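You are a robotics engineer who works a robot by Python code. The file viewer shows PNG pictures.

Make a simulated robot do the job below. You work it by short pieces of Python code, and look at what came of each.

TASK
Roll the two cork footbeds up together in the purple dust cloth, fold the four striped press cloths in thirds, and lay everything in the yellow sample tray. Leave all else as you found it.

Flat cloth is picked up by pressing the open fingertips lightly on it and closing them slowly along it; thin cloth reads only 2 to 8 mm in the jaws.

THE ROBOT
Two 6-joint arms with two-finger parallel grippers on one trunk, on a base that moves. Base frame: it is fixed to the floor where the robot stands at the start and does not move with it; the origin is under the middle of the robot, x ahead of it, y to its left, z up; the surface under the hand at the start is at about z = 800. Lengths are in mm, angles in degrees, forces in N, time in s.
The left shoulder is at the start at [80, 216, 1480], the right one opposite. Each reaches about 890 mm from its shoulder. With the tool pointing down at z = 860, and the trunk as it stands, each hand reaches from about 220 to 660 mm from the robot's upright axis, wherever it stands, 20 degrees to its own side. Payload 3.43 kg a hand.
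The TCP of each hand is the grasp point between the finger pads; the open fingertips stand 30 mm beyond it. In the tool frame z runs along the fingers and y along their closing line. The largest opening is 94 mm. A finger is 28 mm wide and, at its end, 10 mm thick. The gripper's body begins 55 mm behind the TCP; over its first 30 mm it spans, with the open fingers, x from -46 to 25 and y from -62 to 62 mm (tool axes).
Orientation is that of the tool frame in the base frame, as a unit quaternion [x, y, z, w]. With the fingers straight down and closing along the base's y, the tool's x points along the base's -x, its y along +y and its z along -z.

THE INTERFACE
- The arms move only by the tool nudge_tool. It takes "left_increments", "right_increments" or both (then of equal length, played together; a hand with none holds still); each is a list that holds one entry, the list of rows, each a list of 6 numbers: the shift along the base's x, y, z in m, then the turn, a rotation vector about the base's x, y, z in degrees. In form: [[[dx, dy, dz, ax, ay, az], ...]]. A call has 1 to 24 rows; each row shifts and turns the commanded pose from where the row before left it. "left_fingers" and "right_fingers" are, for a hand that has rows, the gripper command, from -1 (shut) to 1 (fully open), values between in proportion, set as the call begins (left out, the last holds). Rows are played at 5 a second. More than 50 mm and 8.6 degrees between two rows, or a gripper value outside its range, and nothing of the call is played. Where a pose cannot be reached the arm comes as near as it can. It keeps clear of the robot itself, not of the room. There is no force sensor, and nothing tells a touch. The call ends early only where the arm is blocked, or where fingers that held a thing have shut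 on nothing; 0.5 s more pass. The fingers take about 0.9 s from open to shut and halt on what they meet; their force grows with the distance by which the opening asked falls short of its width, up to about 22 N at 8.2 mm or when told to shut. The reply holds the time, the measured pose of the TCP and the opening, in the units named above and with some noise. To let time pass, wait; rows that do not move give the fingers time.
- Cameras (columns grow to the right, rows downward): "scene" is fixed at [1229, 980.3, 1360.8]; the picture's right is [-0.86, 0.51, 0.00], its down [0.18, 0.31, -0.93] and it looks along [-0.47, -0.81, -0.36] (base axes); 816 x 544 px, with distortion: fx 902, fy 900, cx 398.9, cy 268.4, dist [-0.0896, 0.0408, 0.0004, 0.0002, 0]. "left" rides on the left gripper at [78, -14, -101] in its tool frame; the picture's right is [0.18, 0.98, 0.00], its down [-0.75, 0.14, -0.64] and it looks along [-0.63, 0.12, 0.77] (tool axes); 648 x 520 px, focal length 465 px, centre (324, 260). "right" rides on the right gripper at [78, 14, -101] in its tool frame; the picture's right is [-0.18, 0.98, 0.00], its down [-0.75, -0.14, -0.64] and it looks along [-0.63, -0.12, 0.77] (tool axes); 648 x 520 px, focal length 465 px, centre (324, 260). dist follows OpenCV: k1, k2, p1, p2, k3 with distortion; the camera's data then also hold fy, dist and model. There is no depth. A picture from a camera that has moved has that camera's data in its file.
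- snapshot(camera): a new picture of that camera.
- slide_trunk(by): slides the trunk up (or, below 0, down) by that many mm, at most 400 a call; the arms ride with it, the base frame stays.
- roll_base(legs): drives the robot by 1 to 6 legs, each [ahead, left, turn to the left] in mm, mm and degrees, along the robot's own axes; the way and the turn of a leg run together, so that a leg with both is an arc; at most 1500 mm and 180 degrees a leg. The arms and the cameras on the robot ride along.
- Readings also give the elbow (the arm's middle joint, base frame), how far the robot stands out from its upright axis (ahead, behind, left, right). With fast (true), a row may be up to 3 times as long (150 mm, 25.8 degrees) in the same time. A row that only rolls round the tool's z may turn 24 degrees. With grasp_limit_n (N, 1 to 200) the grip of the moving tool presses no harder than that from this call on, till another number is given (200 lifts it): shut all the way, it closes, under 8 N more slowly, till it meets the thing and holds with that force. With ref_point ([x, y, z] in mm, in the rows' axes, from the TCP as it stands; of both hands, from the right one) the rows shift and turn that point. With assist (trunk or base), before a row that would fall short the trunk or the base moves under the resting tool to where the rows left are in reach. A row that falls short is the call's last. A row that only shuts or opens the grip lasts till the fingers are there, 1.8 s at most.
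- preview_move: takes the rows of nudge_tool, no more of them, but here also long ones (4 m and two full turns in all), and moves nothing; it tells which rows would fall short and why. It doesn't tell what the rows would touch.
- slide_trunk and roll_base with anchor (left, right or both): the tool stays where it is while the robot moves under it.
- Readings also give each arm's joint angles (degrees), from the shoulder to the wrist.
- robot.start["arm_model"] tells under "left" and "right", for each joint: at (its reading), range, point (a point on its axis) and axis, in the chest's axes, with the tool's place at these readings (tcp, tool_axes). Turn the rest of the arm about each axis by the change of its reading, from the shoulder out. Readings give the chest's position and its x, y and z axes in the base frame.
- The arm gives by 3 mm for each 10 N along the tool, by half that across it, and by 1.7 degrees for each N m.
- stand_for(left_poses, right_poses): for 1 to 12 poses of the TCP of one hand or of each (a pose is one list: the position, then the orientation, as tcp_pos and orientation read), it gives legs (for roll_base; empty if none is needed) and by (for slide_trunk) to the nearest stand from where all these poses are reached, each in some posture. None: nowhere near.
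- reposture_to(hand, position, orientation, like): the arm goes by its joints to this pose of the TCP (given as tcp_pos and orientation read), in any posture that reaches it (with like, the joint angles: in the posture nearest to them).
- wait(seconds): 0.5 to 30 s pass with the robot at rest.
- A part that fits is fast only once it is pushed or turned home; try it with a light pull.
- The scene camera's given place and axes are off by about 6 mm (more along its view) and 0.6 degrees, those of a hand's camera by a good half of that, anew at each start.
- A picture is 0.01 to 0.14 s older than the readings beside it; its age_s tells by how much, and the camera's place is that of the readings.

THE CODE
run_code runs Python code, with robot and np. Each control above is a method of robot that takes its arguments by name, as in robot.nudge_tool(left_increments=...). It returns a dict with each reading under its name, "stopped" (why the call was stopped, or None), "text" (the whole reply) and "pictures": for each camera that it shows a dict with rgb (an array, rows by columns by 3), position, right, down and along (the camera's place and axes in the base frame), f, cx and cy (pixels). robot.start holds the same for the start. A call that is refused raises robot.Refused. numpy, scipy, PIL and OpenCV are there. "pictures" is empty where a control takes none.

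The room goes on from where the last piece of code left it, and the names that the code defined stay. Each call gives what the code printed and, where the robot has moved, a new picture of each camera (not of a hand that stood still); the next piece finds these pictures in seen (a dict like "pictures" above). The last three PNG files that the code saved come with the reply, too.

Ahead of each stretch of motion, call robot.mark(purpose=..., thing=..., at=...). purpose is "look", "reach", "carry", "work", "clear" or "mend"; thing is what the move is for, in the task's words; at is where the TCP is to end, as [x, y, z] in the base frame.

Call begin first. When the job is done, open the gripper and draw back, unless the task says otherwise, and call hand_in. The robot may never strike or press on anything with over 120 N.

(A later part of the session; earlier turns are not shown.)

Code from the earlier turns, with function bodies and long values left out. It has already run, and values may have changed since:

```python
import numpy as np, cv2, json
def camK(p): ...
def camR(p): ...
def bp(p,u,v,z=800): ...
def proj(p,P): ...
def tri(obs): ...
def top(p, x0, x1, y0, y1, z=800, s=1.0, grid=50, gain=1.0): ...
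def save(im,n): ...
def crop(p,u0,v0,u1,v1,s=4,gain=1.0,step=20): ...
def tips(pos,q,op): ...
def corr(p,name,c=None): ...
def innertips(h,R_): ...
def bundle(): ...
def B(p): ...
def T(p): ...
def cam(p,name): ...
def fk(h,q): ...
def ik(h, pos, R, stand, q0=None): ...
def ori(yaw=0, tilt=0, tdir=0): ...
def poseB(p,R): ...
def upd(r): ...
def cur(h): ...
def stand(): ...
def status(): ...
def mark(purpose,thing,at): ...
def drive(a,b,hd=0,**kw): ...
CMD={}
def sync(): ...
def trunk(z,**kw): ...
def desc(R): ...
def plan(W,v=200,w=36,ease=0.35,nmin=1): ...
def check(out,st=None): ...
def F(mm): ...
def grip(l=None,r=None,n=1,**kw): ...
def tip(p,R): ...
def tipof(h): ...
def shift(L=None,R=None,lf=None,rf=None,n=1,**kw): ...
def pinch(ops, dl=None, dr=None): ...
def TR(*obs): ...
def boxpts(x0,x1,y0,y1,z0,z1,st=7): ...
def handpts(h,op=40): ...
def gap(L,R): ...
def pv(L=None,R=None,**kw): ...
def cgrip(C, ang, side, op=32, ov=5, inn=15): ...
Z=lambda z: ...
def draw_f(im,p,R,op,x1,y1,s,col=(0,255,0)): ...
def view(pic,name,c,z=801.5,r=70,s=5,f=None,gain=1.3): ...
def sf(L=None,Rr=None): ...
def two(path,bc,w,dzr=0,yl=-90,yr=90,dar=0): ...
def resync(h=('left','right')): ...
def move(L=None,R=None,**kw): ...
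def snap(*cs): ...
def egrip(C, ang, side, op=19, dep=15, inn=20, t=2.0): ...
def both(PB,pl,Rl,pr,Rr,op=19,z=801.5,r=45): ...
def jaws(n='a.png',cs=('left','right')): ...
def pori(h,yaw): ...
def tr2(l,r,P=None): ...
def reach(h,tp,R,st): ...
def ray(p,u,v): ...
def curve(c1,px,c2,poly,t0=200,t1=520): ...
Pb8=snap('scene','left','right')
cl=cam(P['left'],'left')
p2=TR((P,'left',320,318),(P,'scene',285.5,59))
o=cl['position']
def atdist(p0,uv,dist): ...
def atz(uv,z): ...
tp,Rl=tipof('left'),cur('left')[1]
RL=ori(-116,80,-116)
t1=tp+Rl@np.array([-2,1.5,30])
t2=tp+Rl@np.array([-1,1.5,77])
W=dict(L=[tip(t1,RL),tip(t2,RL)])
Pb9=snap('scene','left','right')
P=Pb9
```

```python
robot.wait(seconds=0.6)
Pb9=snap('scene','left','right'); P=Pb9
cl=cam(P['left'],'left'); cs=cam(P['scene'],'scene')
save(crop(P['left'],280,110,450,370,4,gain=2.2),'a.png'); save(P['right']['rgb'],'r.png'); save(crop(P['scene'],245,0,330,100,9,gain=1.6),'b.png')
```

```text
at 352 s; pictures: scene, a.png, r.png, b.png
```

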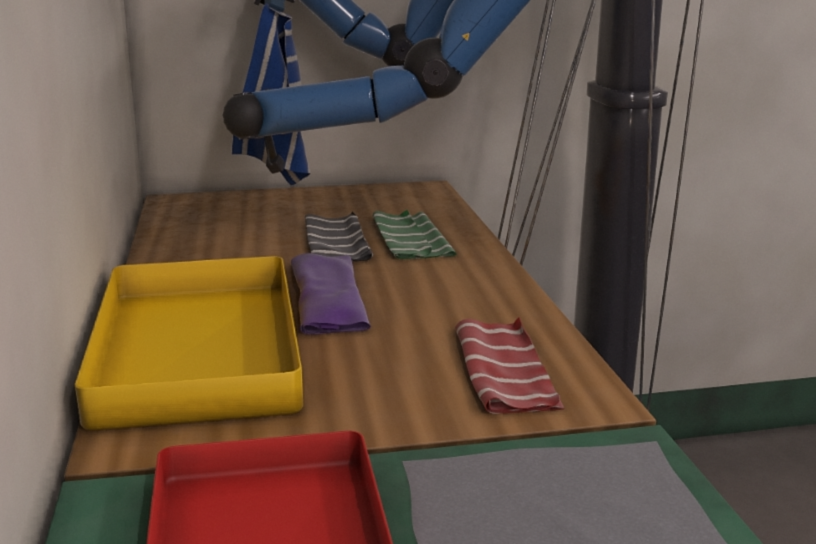

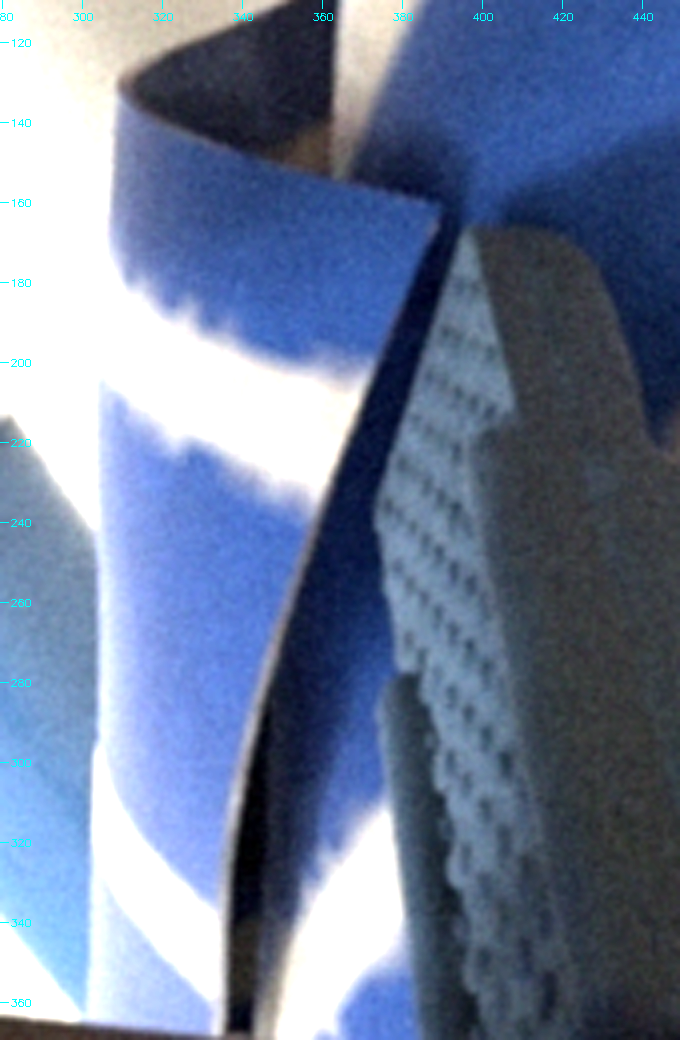

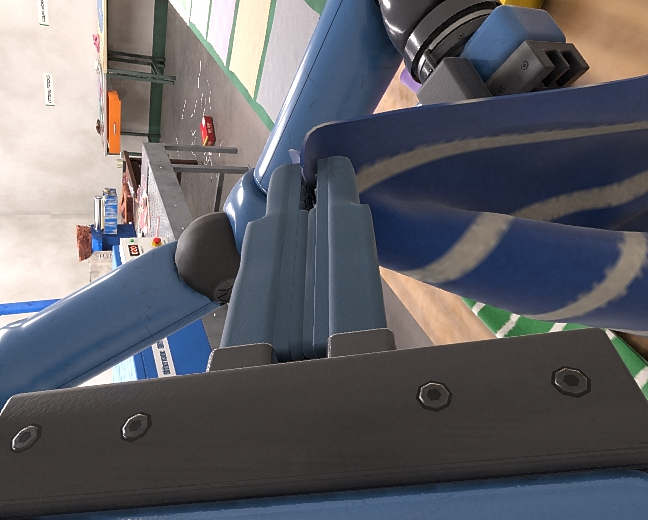

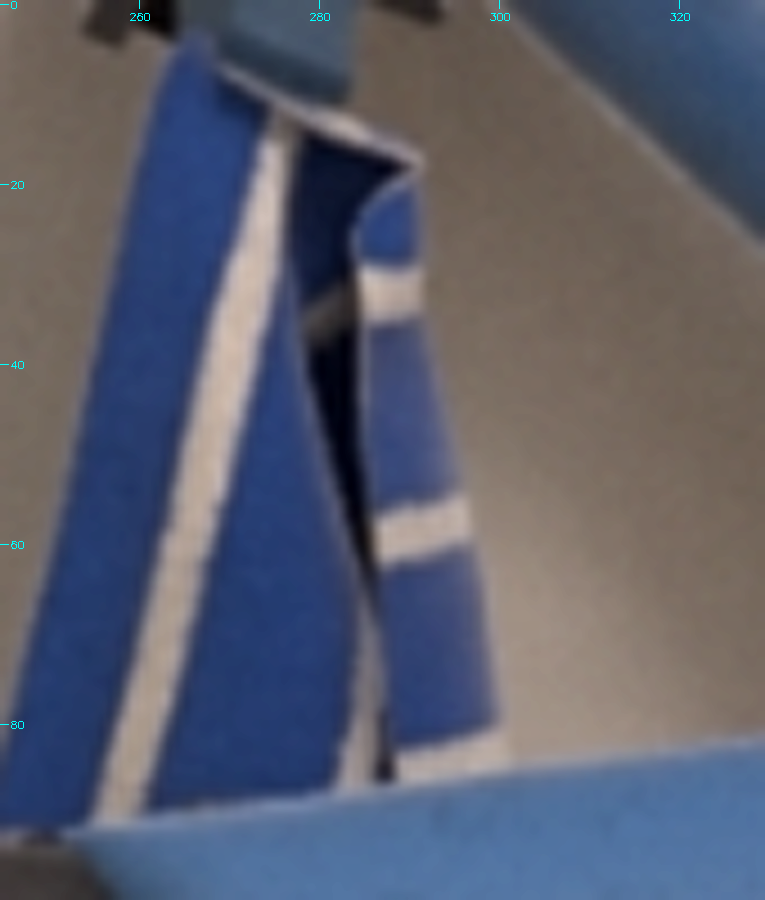

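```python
p3=TR((P,'left',335,350),(P,'scene',288.5,85.5))
tp,Rl=tipof('left'),cur('left')[1]; o=cl['position']
print('s3 tool',np.round(Rl.T@(p3-tp),1))
for name,uv,dist in (('s4',(365,219),50.5),('F',(389,161),70.5)):
    for q in atdist(p3,uv,dist): print(name,np.round(q),np.round(Rl.T@(q-tp),1))
for zt in (-25,-15,-5,5):
    out=[]
    for uv in ((389,161),(373,200),(358,238)):
        d=Rl.T@ray(cl,*uv); oo=Rl.T@(o-tp); out.append(oo+d*(zt-oo[2])/d[2])
    print(zt,np.round(out,1).tolist(),np.linalg.norm(out[0]-out[2]))
```

```text
[ 730.3 -371.8 1086.6] [array([-2. , -1.1]), array([-0.4, -0.1])]
s3 tool [-52.6  12.2 -18.1]
s4 [ 729. -376. 1036.] [-3.8 13.  -5.2]
s4 [ 722. -404. 1049.] [-20.9  19.   20.6]
F [ 732. -375. 1016.] [16.2 15.4 -3.2]
F [ 725. -405. 1025.] [ 2.6 22.3 24.5]
-25 [[26.9, 10.0, -25.0], [15.5, 9.0, -25.0], [2.9, 8.0, -25.0]] 24.090811424492344
-15 [[22.0, 12.5, -15.0], [9.5, 11.3, -15.0], [-4.4, 10.3, -15.0]] 26.471419609407945
-5 [[17.1, 15.0, -5.0], [3.4, 13.7, -5.0], [-11.6, 12.5, -5.0]] 28.85202779432354
5 [[12.2, 17.5, 5.0], [-2.6, 16.1, 5.0], [-18.9, 14.8, 5.0]] 31.232635979239134
at 352 s; pictures: none, as the robot has not moved
```

```python
t2=tp+Rl@np.array([-1,6,16])
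move(L=[tip(t2,RL)],lf=F(44),v=25,nmin=3)
Pb10=snap('scene','left'); P=Pb10
cl=cam(P['left'],'left'); cs=cam(P['scene'],'scene')
save(crop(P['left'],250,110,450,370,4,gain=2.2),'a.png'); save(crop(P['scene'],245,0,330,100,9,gain=1.6),'b.png')
```

```text
left at [ 727.8 -364.7 1034.6] err [ 0.9 -0.4 -0.4] (-115.6, 79.8, -116) open 43.6
at 354 s; pictures: scene, left, a.png, b.png
```

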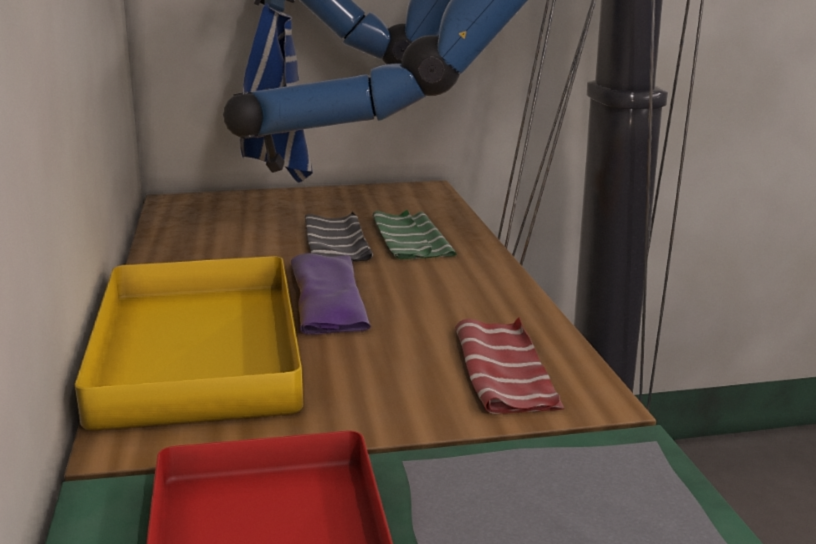

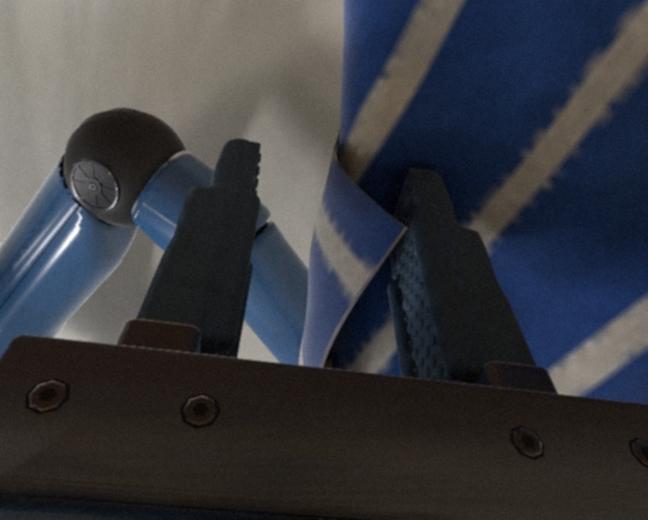

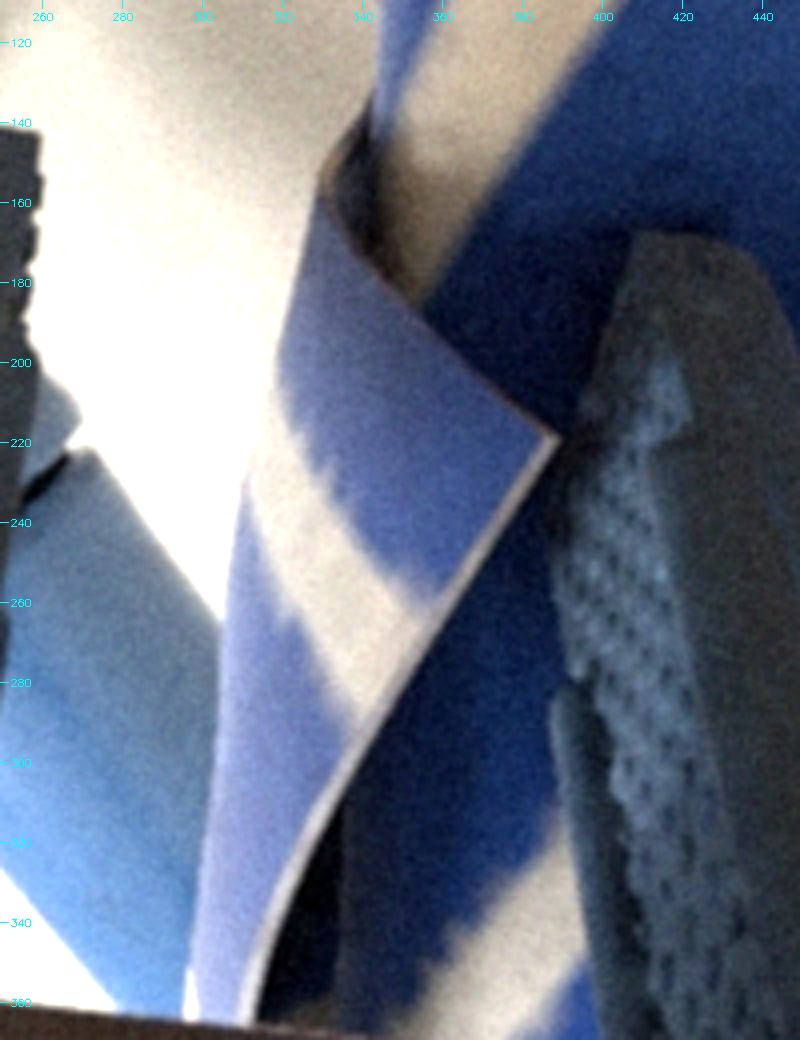

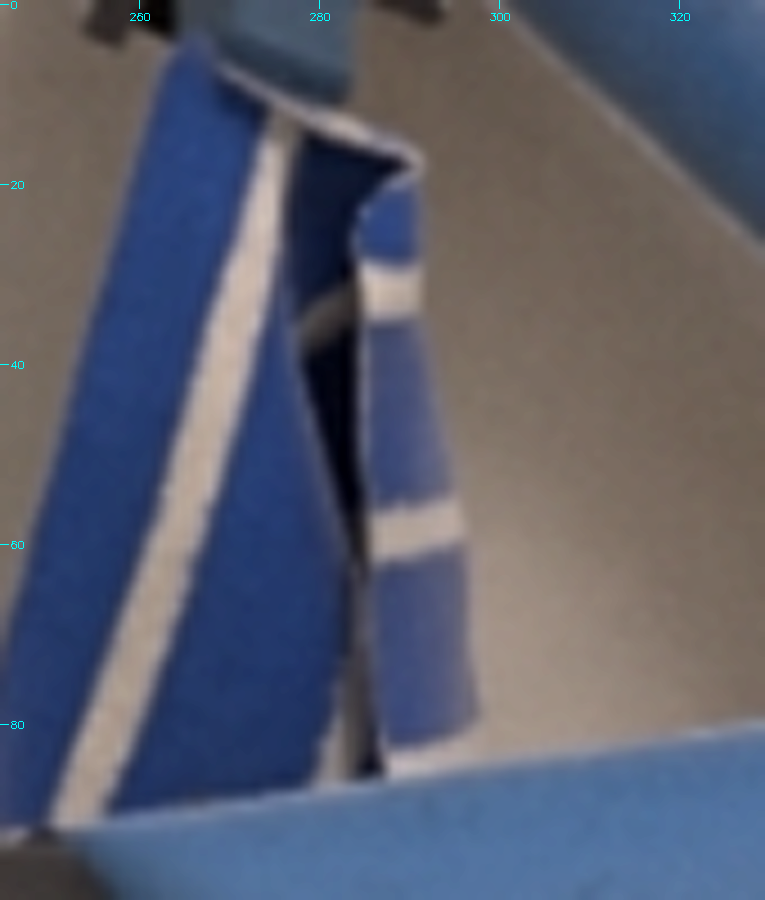

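```python
tp,Rl=tipof('left'),cur('left')[1]; o=cl['position']
for zt in (-35,-25,-15):
    out=[]
    for uv in ((389,219),(360,263),(340,293)):
        d=Rl.T@ray(cl,*uv); oo=Rl.T@(o-tp); out.append(oo+d*(zt-oo[2])/d[2])
    print(zt,np.round(out,1).tolist(),np.linalg.norm(out[0]-out[2]))
mark('work','blue press cloth',(735,-367,1035))
d=Rl@np.array([0,0.55,-0.1])
pinch([44,20,0],d,None)
P=snap('scene','left'); save(crop(P['left'],220,60,450,370,3.3,gain=2.2),'a.png')
```

```text
-35 [[17.0, 11.6, -35.0], [2.4, 8.0, -35.0], [-9.0, 5.2, -35.0]] 26.81665011766079
-25 [[10.5, 14.6, -25.0], [-5.7, 10.6, -25.0], [-18.4, 7.4, -25.0]] 29.757179229036677
-15 [[4.0, 17.5, -15.0], [-13.9, 13.1, -15.0], [-27.8, 9.6, -15.0]] 32.69770834041257
open 19.4 3.2; open 6.5 3.2;
at 358 s; pictures: scene, left, a.png
```

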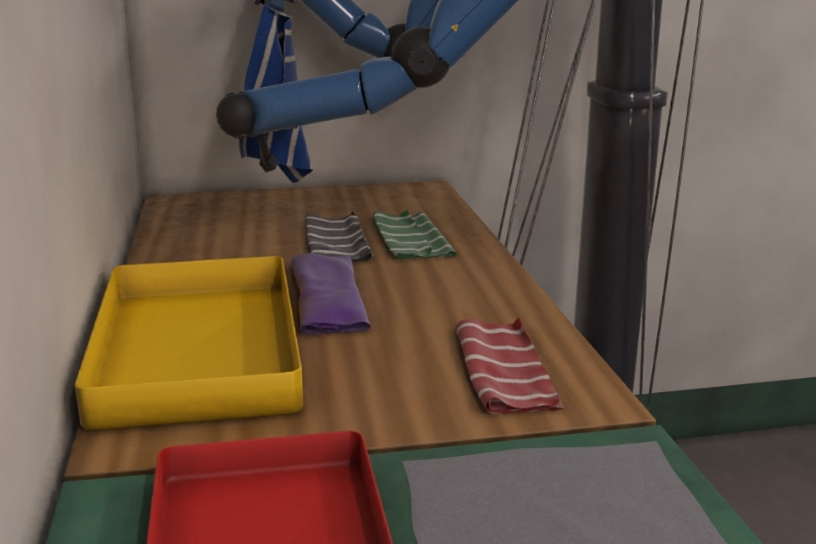

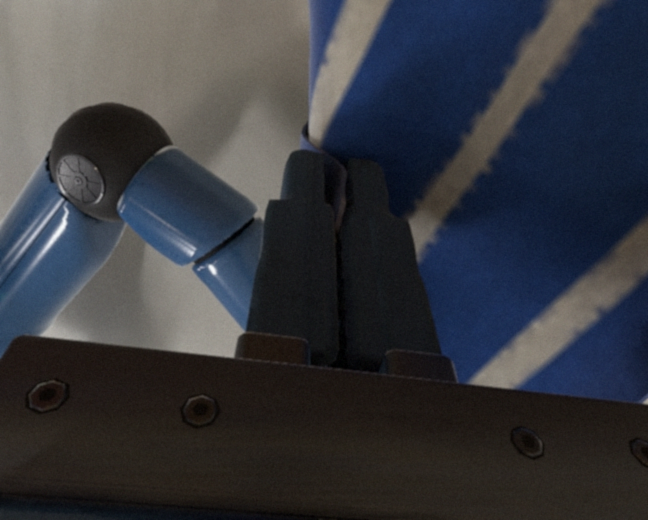

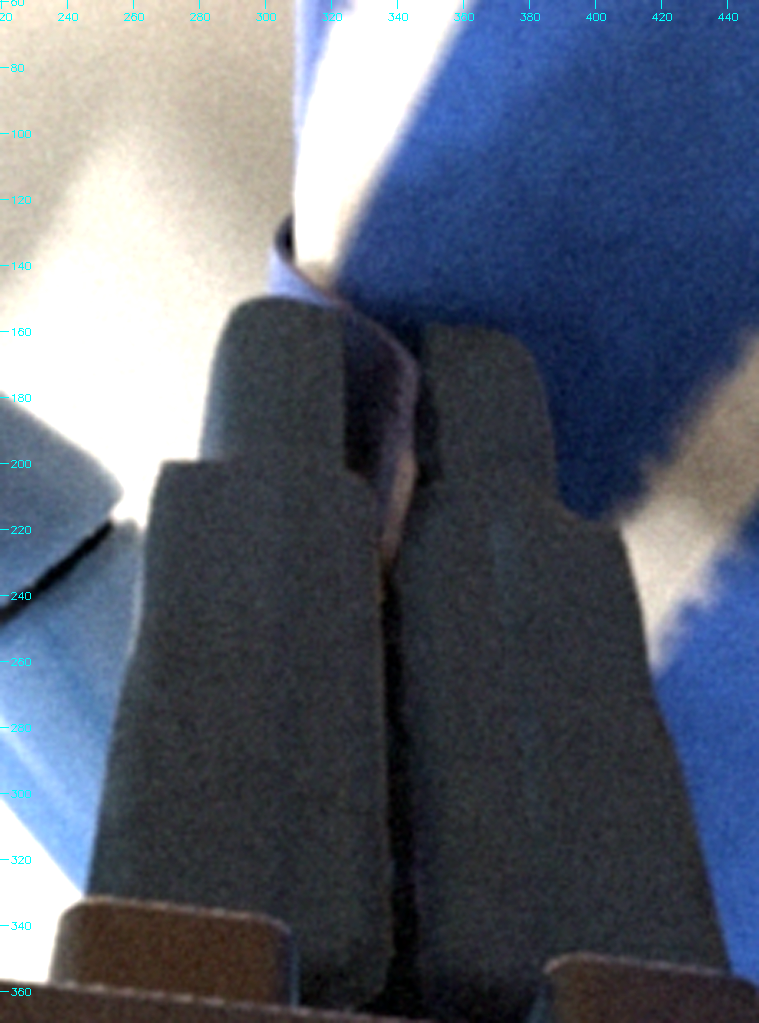

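```python
status()
mark('carry','blue press cloth',(742,-290,1060))
W=dict(L=[tip(np.array([735,-345,1040.]),ori(-108,78,-108)),tip(np.array([738,-320,1048.]),ori(-102,75,-102))])
pv(**W); move(**W,v=60)
P=snap('scene','left'); save(crop(P['left'],220,0,520,370,2.8,gain=2.0),'a.png')
```

```text
left [ 739.5 -367.5 1035.7] (-115.6, 79.8, -116) open 6.5 q [-10.8, 36.0, 0.0, 43.3, 76.9, -102.5, -103.2]
right [ 748.7 -412.3 1236.7] (-156.9, 65.8, 86) open 3.2 q [10.7, 26.9, 0.0, 105.9, 75.8, -110.9, -168.4]
stand [ 208.9 -297.4    0.  1438.6] clock 357.1
rows 4 gaps [121, 127, 142, 146, 147] 147
min b {'left': -412}
every row is in reach
left at [ 745.  -291.6 1055.7] err [ 1.   0.1 -0.1] (-101.7, 74.9, -102) open 6.5
at 361 s; pictures: scene, left, a.png
```

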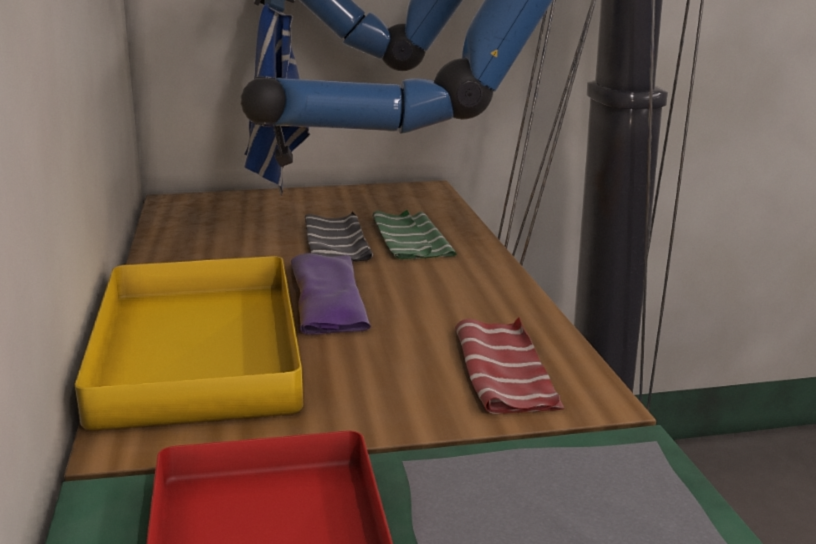

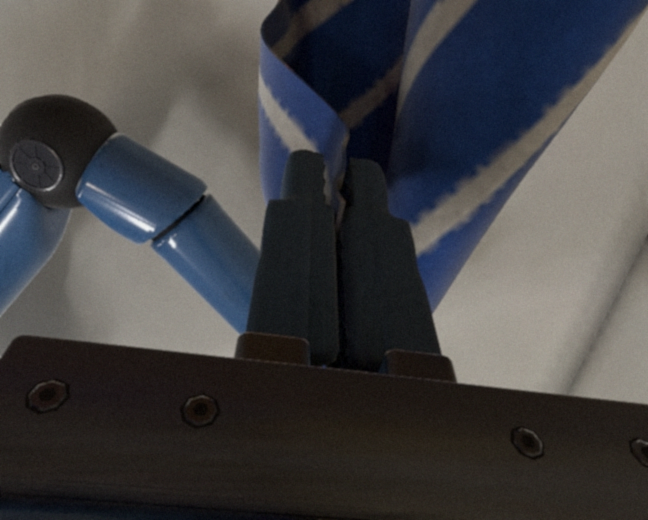

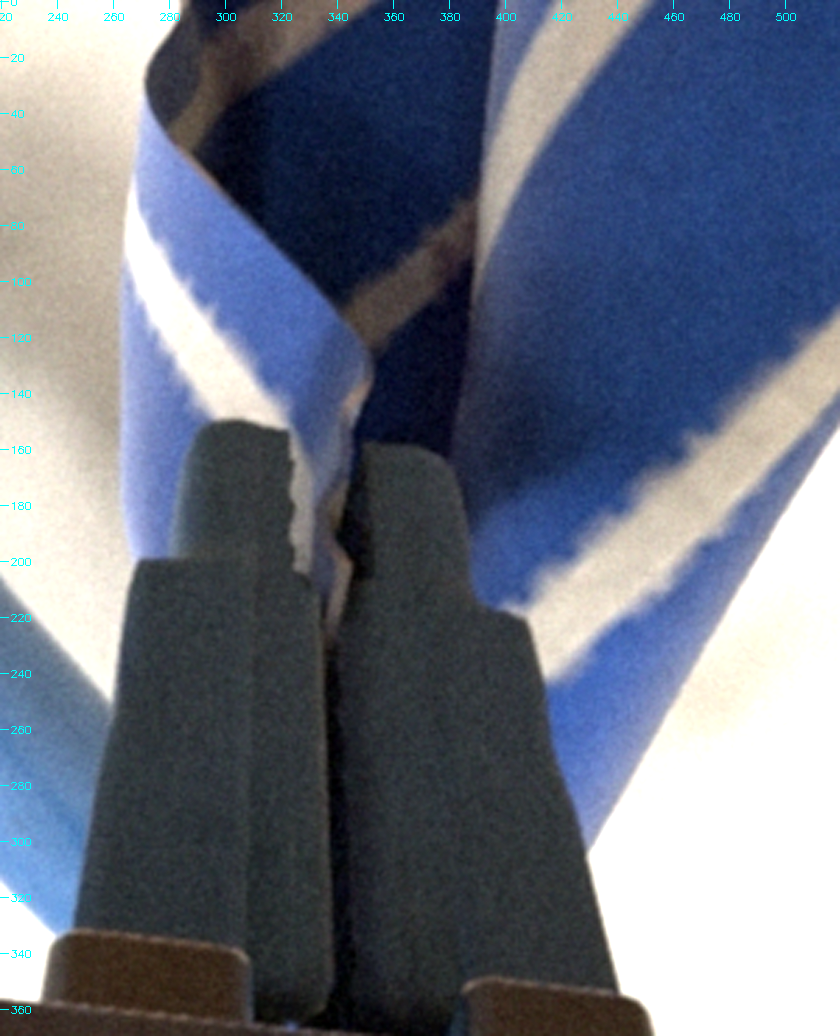

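```python
mark('carry','blue press cloth',(740,-303,1175))
Rp=[tip(np.array([755,-400,1202.]),ori(163,57,56)),tip(np.array([758,-405,1175.]),ori(122,47,23)),tip(np.array([760,-403,1150.]),ori(90,42,0))]
Lp=[tip(np.array([745,-265,1078.]),ori(-97,60,-82)),tip(np.array([755,-217,1125.]),ori(-93,46,-45)),tip(np.array([760,-203,1155.]),ori(-90,42,0))]
pv(L=Lp,R=Rp); move(L=Lp,R=Rp,v=110,w=40,lf=-1,rf=-1,grasp_limit_n=200)
Pb11=snap('scene','left','right'); P=Pb11
save(crop(P['scene'],200,20,480,290,3,gain=1.4),'s.png')
```

```text
rows 17 gaps [147, 147, 148, 151, 155, 159, 161, 162, 161, 160, 160, 161, 157, 143, 130, 118, 104, 100] 100
min b {'left': -331, 'right': -657}
every row is in reach
left at [ 740.4 -203.  1177.5] err [0.5 0.  0.2] (-89.9, 42.2, 0) open 6.5
right at [ 740.9 -403.5 1172.7] err [ 1.  -0.5  0.4] (90.0, 41.9, 0) open 2.9
at 366 s; pictures: scene, right, left, s.png
```

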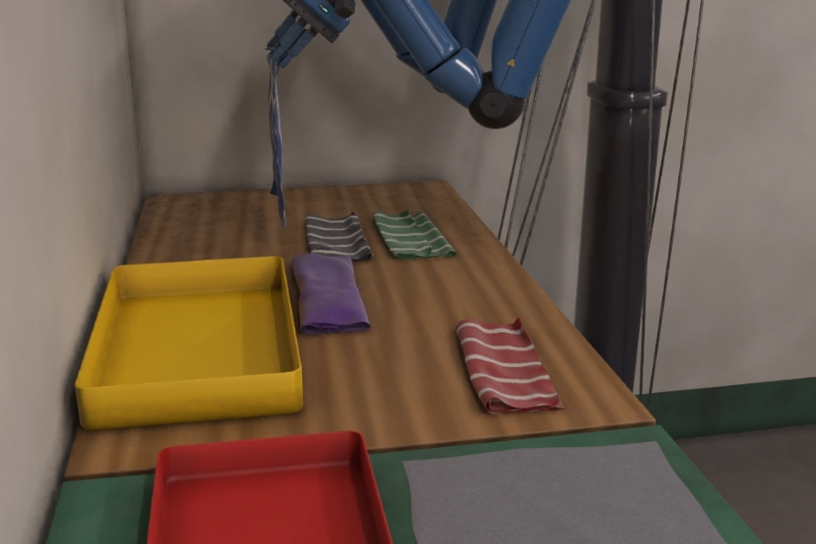

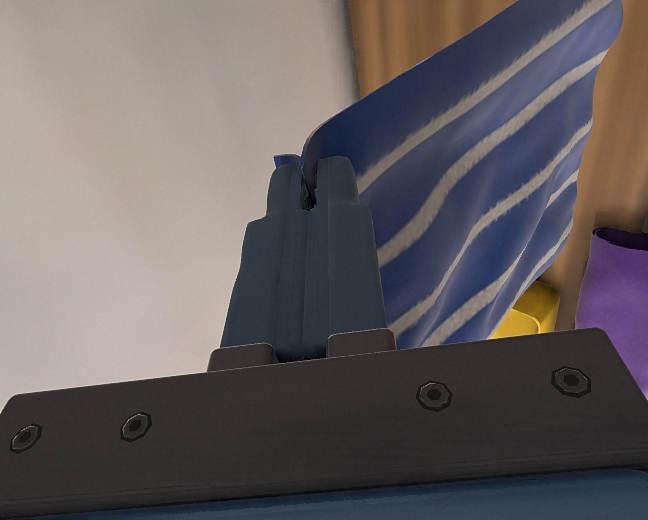

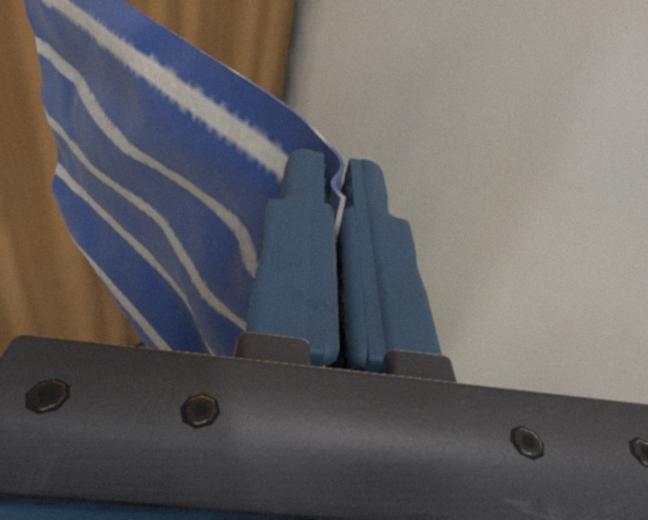

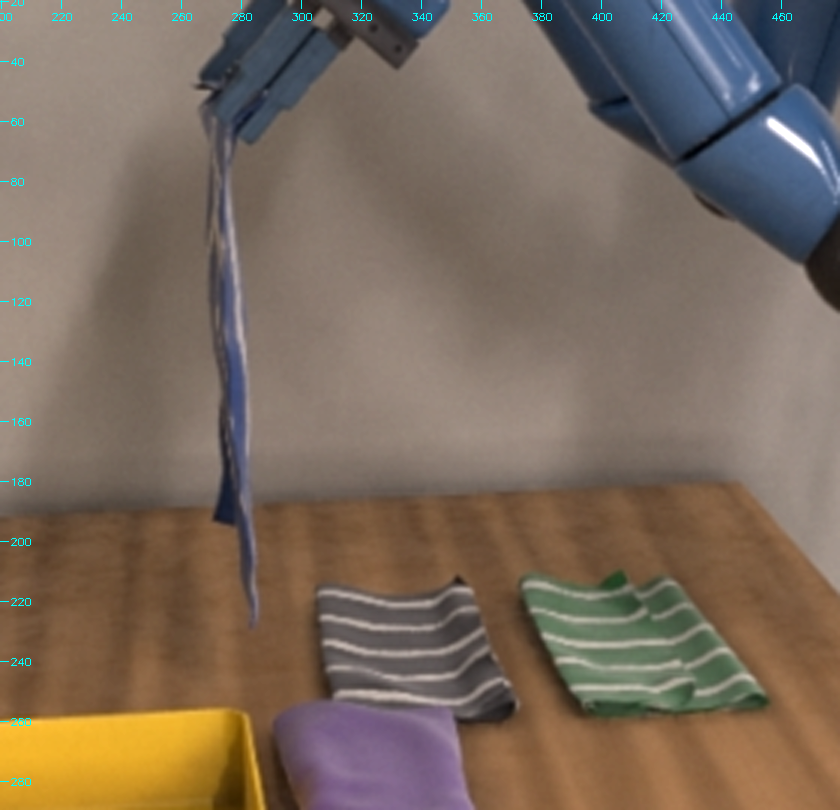

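```python
cs=cam(P['scene'],'scene'); cl=cam(P['left'],'left'); cr=cam(P['right'],'right')
def atb(c,uv,b_):
    d=ray(c,*uv); o=c['position']; return o+d*(b_-o[1])/d[1]
print(atb(cs,(284,229.5),-186),atb(cs,(270.5,193.5),-421))
TR((P,'right',571,235),(P,'scene',284,229.5))
print(tipof('left'),tipof('right'))
# roll & red positions
print('roll near edge',bp(cs,369,326,801),bp(cs,351,257,801),'red',bp(cs,457,322,810),bp(cs,523,320,810))
for a0 in (625,):
  for sa in (100,120,140):
    out=[]
    for (a,z,t) in [(sa+552,1186,42),(a0+30,1130,42),(a0+5,1100,42),(a0-20,1060,38),(a0-150,890,14),(a0-260,860,2),(a0-150,822,-11),(a0-20,801,0)]:
        R_=ori(-90,t,0); r_=ik('left',*tip(np.array([a,-10+100.,z]),R_),(sa,-10,0,1475))
        out.append((round(float(r_[1]),1),int(r_[0][2]),int(r_[0][4])))
    print(a0,sa,out)
```

```text
[ 758.7691425  -186.          864.57392281] [ 771.5002409  -421.          864.69056115]
[ 758.9 -191.5  862.9] [array([0.4, 0.1]), array([-0.2, -0. ])]
[ 760.5658488  -202.95715937 1155.25847325] [ 760.91516156 -403.5321261  1150.37290805]
roll near edge [652.68407529 107.26034735 801.        ] [ 640.10633763 -197.40821171  801.        ] red [524.63734833 136.60300917 810.        ] [425.78396994 147.78564587 810.        ]
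625 100 [(0.0, 130, -102), (0.0, 125, -91), (0.0, 126, -87), (0.0, 125, -85), (0.0, 111, -84), (0.0, 113, -89), (0.0, 84, -96), (0.0, 61, -78)]
625 120 [(0.0, 130, -102), (0.0, 128, -92), (0.0, 129, -87), (0.0, 128, -86), (0.0, 113, -84), (0.0, 115, -88), (0.0, 87, -96), (0.0, 66, -79)]
625 140 [(0.0, 130, -102), (0.0, 132, -93), (0.0, 132, -88), (0.0, 130, -86), (0.0, 116, -83), (0.0, 116, -87), (0.0, 90, -96), (0.0, 71, -80)]
at 366 s; pictures: none, as the robot has not moved
```

```python
mark('carry','blue press cloth',(626,-20,1210))
trunk(1475)
drive(95,-10,0)
status()
def two2(path,bc,w,dl):
    W=two(path,bc,w)
    W['L']=[(p+np.array(d),R) for (p,R),d in zip(W['L'],dl)]
    return W
mark('work','blue press cloth',(338,-15,892))
W=two2([(600,1150,42),(625,1128,42),(648,1106,42),(622,1066,38),(470,898,14),(400,868,6),(341,862,2)],-15,205,[(0,0,5),(0,0,5),(0,0,5),(-1,0,5),(-4,0,3),(-5,0,1),(-5,0,0)])
pv(**W)
move(**W,v=[100,120,120,130,180,140,100])
P=snap('scene','left','right')
save(crop(P['scene'],300,200,580,360,3.7,gain=1.4),'s.png')
```

```text
left [ 628.6   81.1 1213.6] (-89.8, 42.2, 1) open 6.5 q [-21.2, 13.3, 0.0, 130.5, -15.0, -103.2, -77.1]
right [ 627.4 -119.  1208. ] (90.0, 41.8, 0) open 2.9 q [-19.4, 12.4, 0.0, 130.7, -13.1, -102.6, -78.5]
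stand [  96.1  -12.6   -0.2 1475.3] clock 370.1
rows 15 gaps [99, 100, 104, 105, 105, 105, 105, 105, 105, 105, 105, 105, 105, 105, 105, 105] 105
min b {'left': 29, 'right': -220}
every row is in reach
left at [334.   90.3 892. ] err [-1.   2.8  0. ] (-89.8, 2.0, 1) open 6.1
right at [ 339.3 -114.6  892.6] err [-0.7  2.9  0.6] (89.9, 2.3, 2) open 2.9
NOTE right off by [-0.7  2.9  0.6] clock: 375.6
left_tcp_pos: [344.8, -28.2, 892.0]
left_orientation: [0.817, 0.576, 0.01, 0.014]
left_opening: 6.1
left_joint angles: [-37.3, -26.3, 0.0, 116.3, -1.3, -88.4, -52.2]
left_elbow: [167.0, 242.0, 1134.0]
right_tcp_pos: [280.4, -222.7, 892.6]
right_orientation: [-0.574, 0.818, -0.016, 0.012
at 376 s; pictures: scene, right, left, s.png
```

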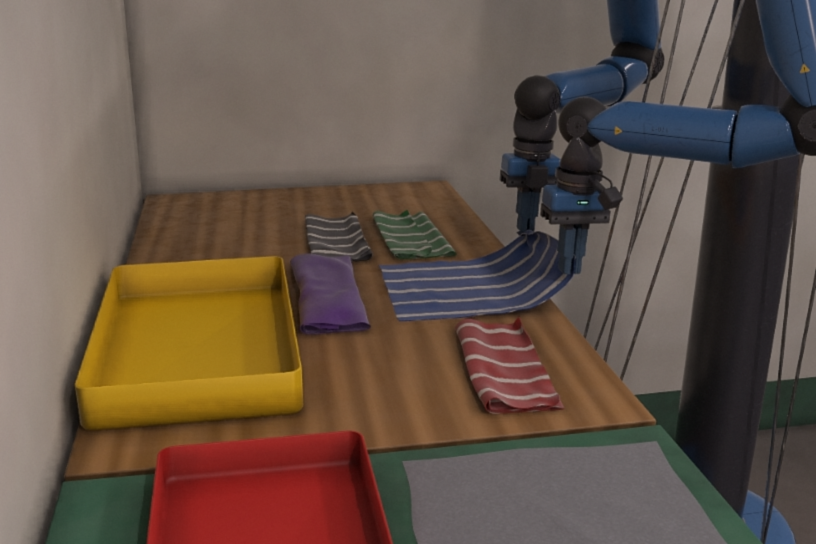

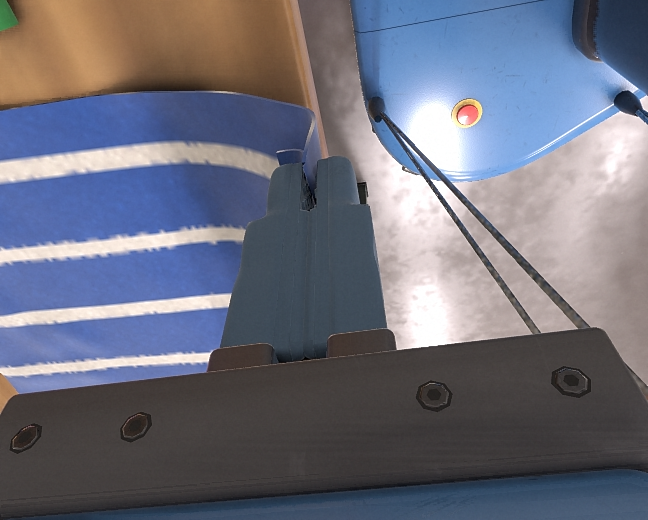

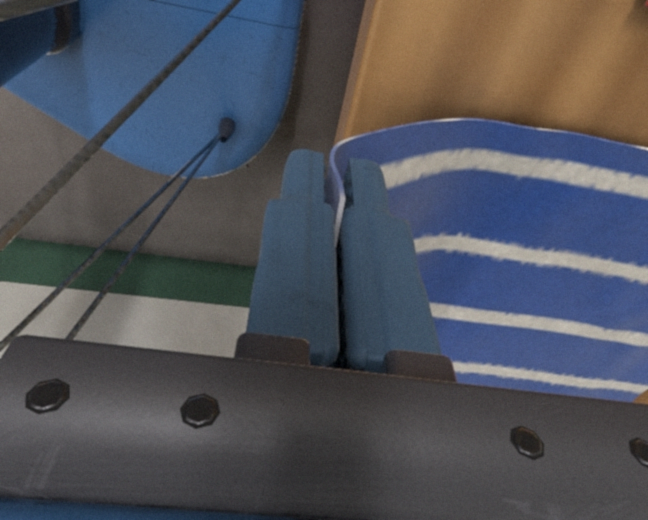

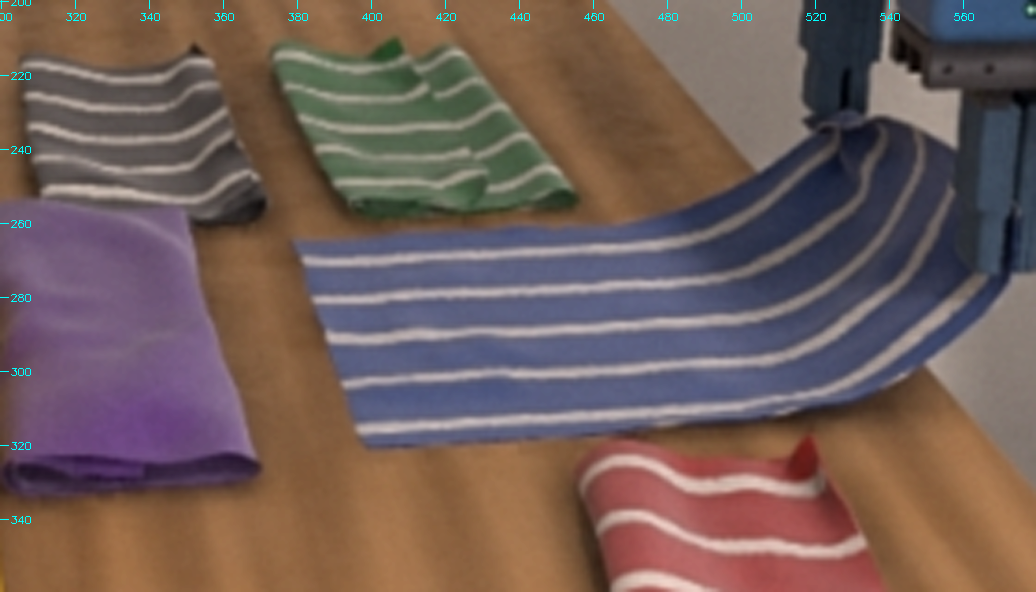

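```python
cs=cam(P['scene'],'scene'); cl=cam(P['left'],'left'); cr=cam(P['right'],'right')
print(bp(cs,379,265,801),bp(cs,398,321,801),bp(cs,389,292,801))
print('sides',bp(cl,640,147,801),bp(cl,560,131,801),bp(cr,5,110,801),bp(cr,80,98,801))
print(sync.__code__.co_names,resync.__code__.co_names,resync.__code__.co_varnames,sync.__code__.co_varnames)
print({h:np.round(CMD[h][0],1) for h in CMD}); status()
```

```text
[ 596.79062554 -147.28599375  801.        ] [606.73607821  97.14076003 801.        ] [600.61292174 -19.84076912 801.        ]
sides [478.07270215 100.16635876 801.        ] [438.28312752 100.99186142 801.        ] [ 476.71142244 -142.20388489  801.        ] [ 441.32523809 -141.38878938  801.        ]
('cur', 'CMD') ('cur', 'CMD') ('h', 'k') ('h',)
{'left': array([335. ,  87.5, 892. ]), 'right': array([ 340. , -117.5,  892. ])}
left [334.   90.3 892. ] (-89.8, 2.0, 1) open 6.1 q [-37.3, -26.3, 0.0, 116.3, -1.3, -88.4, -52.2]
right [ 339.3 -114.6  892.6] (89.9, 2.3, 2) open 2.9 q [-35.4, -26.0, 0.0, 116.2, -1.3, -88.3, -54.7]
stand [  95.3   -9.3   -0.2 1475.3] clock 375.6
at 376 s; pictures: none, as the robot has not moved
```

```python
sync()
mark('work','blue press cloth',(460,-18,851))
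Rp=[tip(np.array([a,b,z*1.]),ori(88,t,-2)) for a,b,z,t in [(354,-116,850,0),(382,-118,841,-3),(412,-120,831,-7),(435,-121,824,-10),(445,-122,822,-11)]]
Lp=[tip(np.array([a,b,z*1.]),ori(-92,t,-2)) for a,b,z,t in [(354,89,852,0),(388,87,845,-3),(424,85,834,-7),(452,84,825,-11),(464,83,822,-13)]]
pv(L=Lp,R=Rp); move(L=Lp,R=Rp,v=[60,80,80,70,45])
P=snap('scene','left','right')
save(crop(P['scene'],300,200,580,360,3.7,gain=1.4),'s.png')
```

```text
rows 6 gaps [104, 104, 105, 105, 105, 105, 105] 105
min b {'left': 30, 'right': -225}
every row is in reach
left at [470.6  82.6 851.7] err [-0.1 -0.2  0.5] (-92.2, 12.7, 180) open 6.1
right at [ 451.  -122.1  851.2] err [ 0.3  0.1 -0.2] (88.1, 11.0, 179) open 2.9
at 379 s; pictures: scene, right, left, s.png
```

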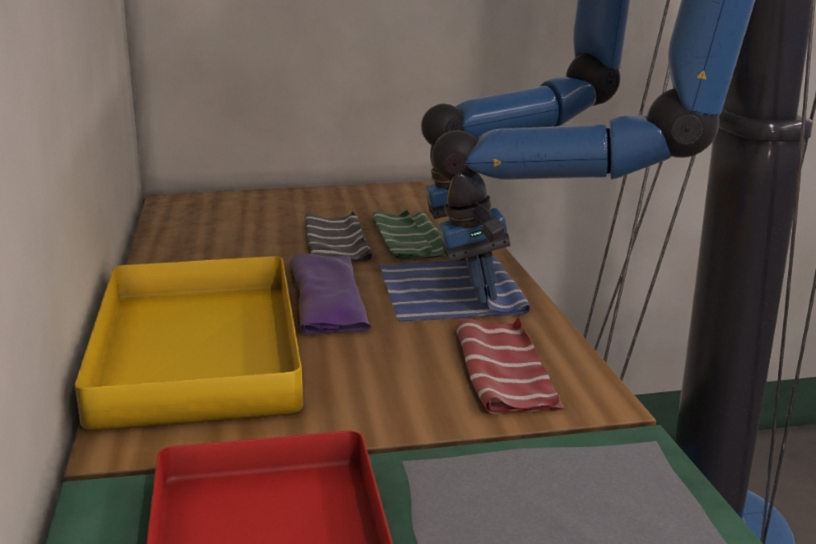

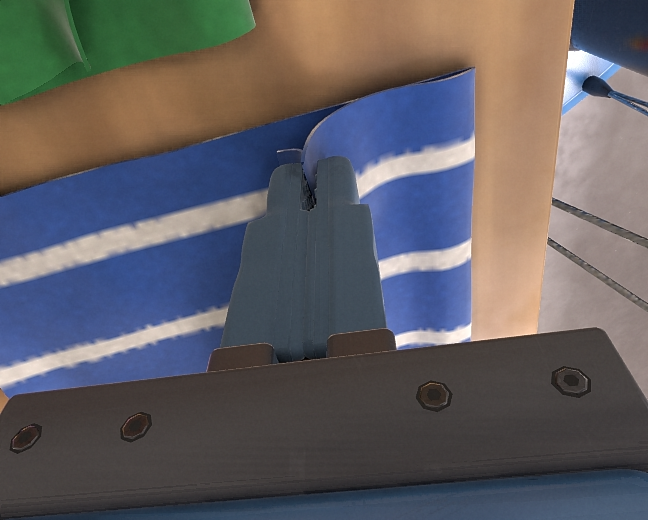

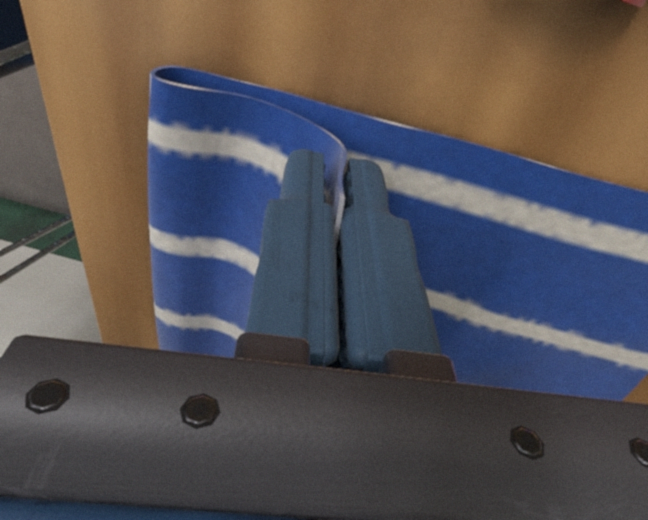

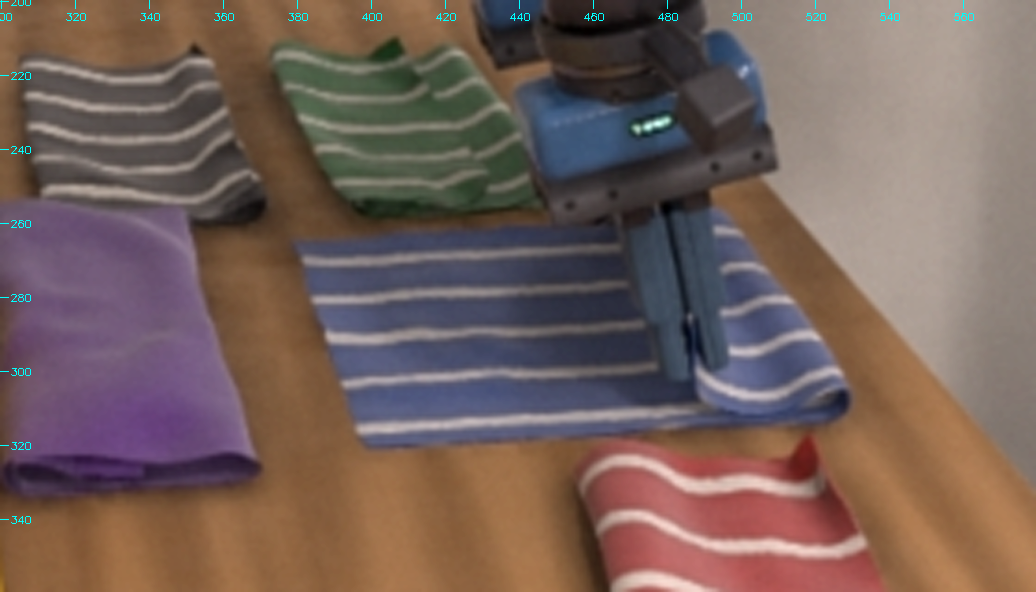

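```python
cs=cam(P['scene'],'scene'); cl=cam(P['left'],'left'); cr=cam(P['right'],'right')
cL=bp(cl,150,75,804); cR=bp(cr,475,68,803)
print('L',cL,bp(cl,159,340,805),'R',cR,bp(cr,471,330,805),'scene',bp(cs,529.5,308,804))
assert 385<cL[0]<402 and 376<cR[0]<393
mark('clear','blue press cloth',(470,-20,875))
shift(L=[3,0,1],R=[3,0,1],lf=F(50),rf=F(50),n=4)
mark('reach','blue press cloth',(570,-24,875))
Lp=[tip(np.array([a,b,z*1.]),ori(-92,t,-2)) for a,b,z,t in [(474,83,850,-9),(525,82,860,-3),(572,81,845,0)]]
Rp=[tip(np.array([a,b,z*1.]),ori(88,t,-2)) for a,b,z,t in [(455,-122,850,-8),(512,-126,860,-2),(563,-129,845,0)]]
pv(L=Lp,R=Rp); move(L=Lp,R=Rp,v=[70,120,110])
P=snap('scene','left','right')
save(crop(P['scene'],300,200,580,360,3.7,gain=1.4),'s.png')
```

```text
L [396.43410875  99.88515473 804.        ] [388.57702599 -37.49274886 805.        ] R [ 383.82508022 -141.53950971  803.        ] [388.18771529 -12.7611244  805.        ] scene [397.43768105  92.70092771 804.        ]
rows 6 gaps [105, 105, 105, 107, 109, 109, 110] 110
min b {'left': 29, 'right': -231}
every row is in reach
left at [571.6  80.2 875.3] err [-0.4 -0.8  0.3] (-92.2, 0.3, -100) open 50.4
right at [ 563.4 -130.5  874.3] err [ 0.4 -1.5 -0.7] (88.0, 0.2, -126) open 49.7
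at 384 s; pictures: scene, right, left, s.png
```

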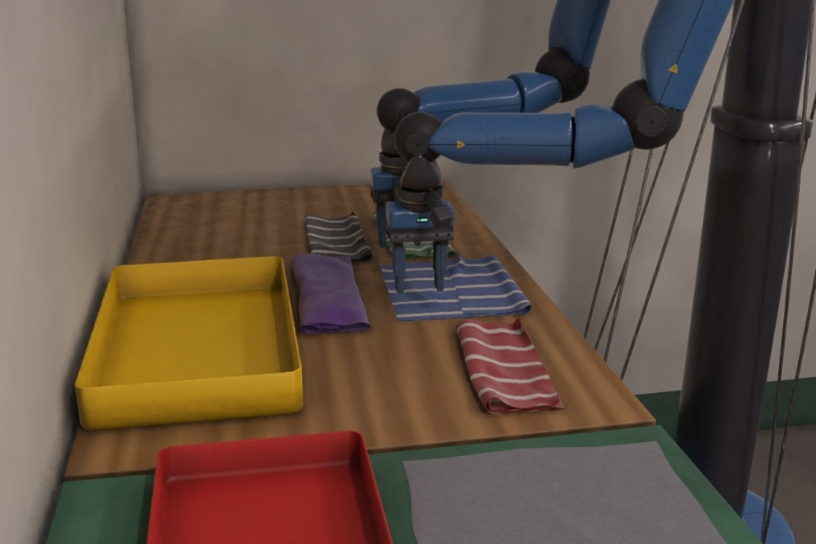

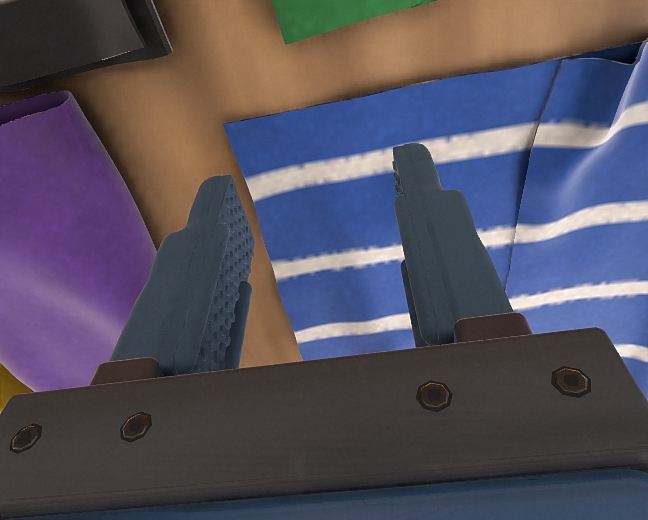

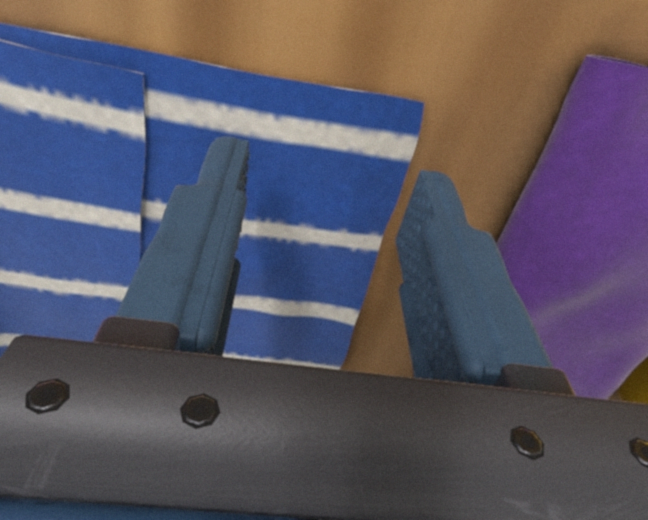

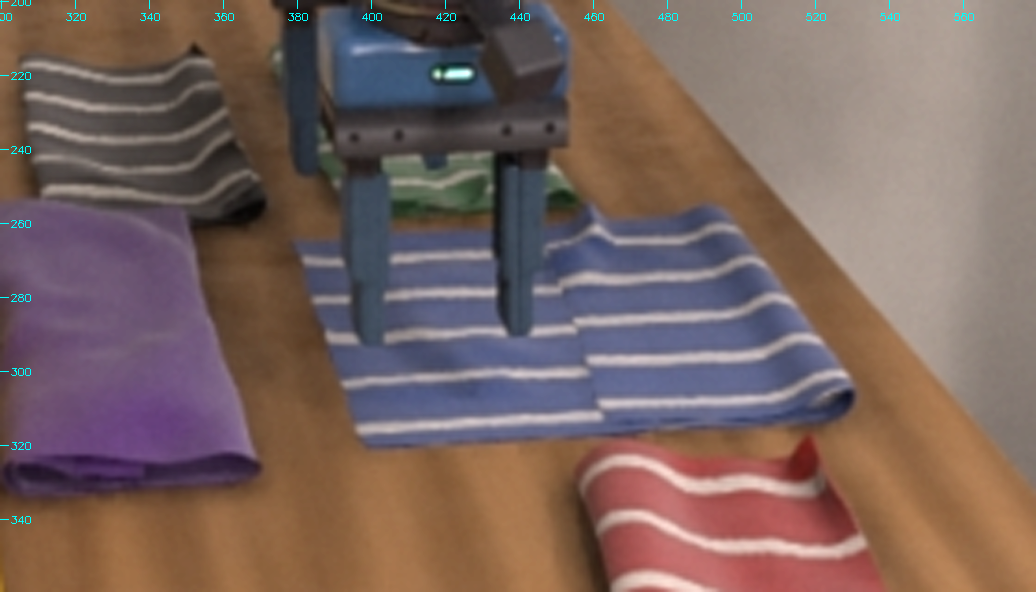

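```python
cs=cam(P['scene'],'scene'); cl=cam(P['left'],'left'); cr=cam(P['right'],'right')
CL=bp(cl,424,102,801); CR=bp(cr,223,124,801)
print(CL,bp(cl,410,165,801),CR,bp(cr,252,200,801),'flap',bp(cl,144,73,803),bp(cr,562,59,803),bp(cr,515,235,803))
ang=-2.0
pl,nl=cgrip(CL,ang,1,op=36,ov=5,inn=17); pr,nr=cgrip(CR,ang,-1,op=36,ov=5,inn=17); print(pl,pr)
assert abs(pl[0]-583)<6 and abs(pr[0]-575)<6
mark('reach','blue press cloth',(579,-24,828))
RL=ori(ang-90,0.15,180); RR=ori(ang+90,0.1,180)
move(L=[(pl+[0,0,842],RL),(pl+[0,0,828.2],RL)],R=[(pr+[0,0,842],RR),(pr+[0,0,828.2],RR)],lf=F(36),rf=F(36),v=[60,35])
mark('work','blue press cloth',(562,-24,828))
pinch([36,24,13],-nl,-nr)
jaws()
```

```text
[605.87838577  97.40593164 801.        ] [607.59431023  71.31087181 801.        ] [ 598.77007142 -145.0149375   801.        ] [ 598.58661679 -109.60971556  801.        ] flap [504.87822585  93.91922976 803.        ] [ 473.90209747 -142.65690134  803.        ] [486.84324233 -66.99507162 803.        ]
[582.2991053  81.218976    0.       ] [ 576.37737384 -127.22260502    0.        ]
left at [581.9  79.9 831.6] err [-0.4 -1.3  3.4] (-92.2, 0.2, -36) open 36.4
right at [ 576.7 -128.3  831.4] err [ 0.3 -1.1  3.2] (88.0, 0.2, -81) open 35.6
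open 23.4 23.8; open 13.3 11.9;
at 387 s; pictures: scene, right, left, a.png
```

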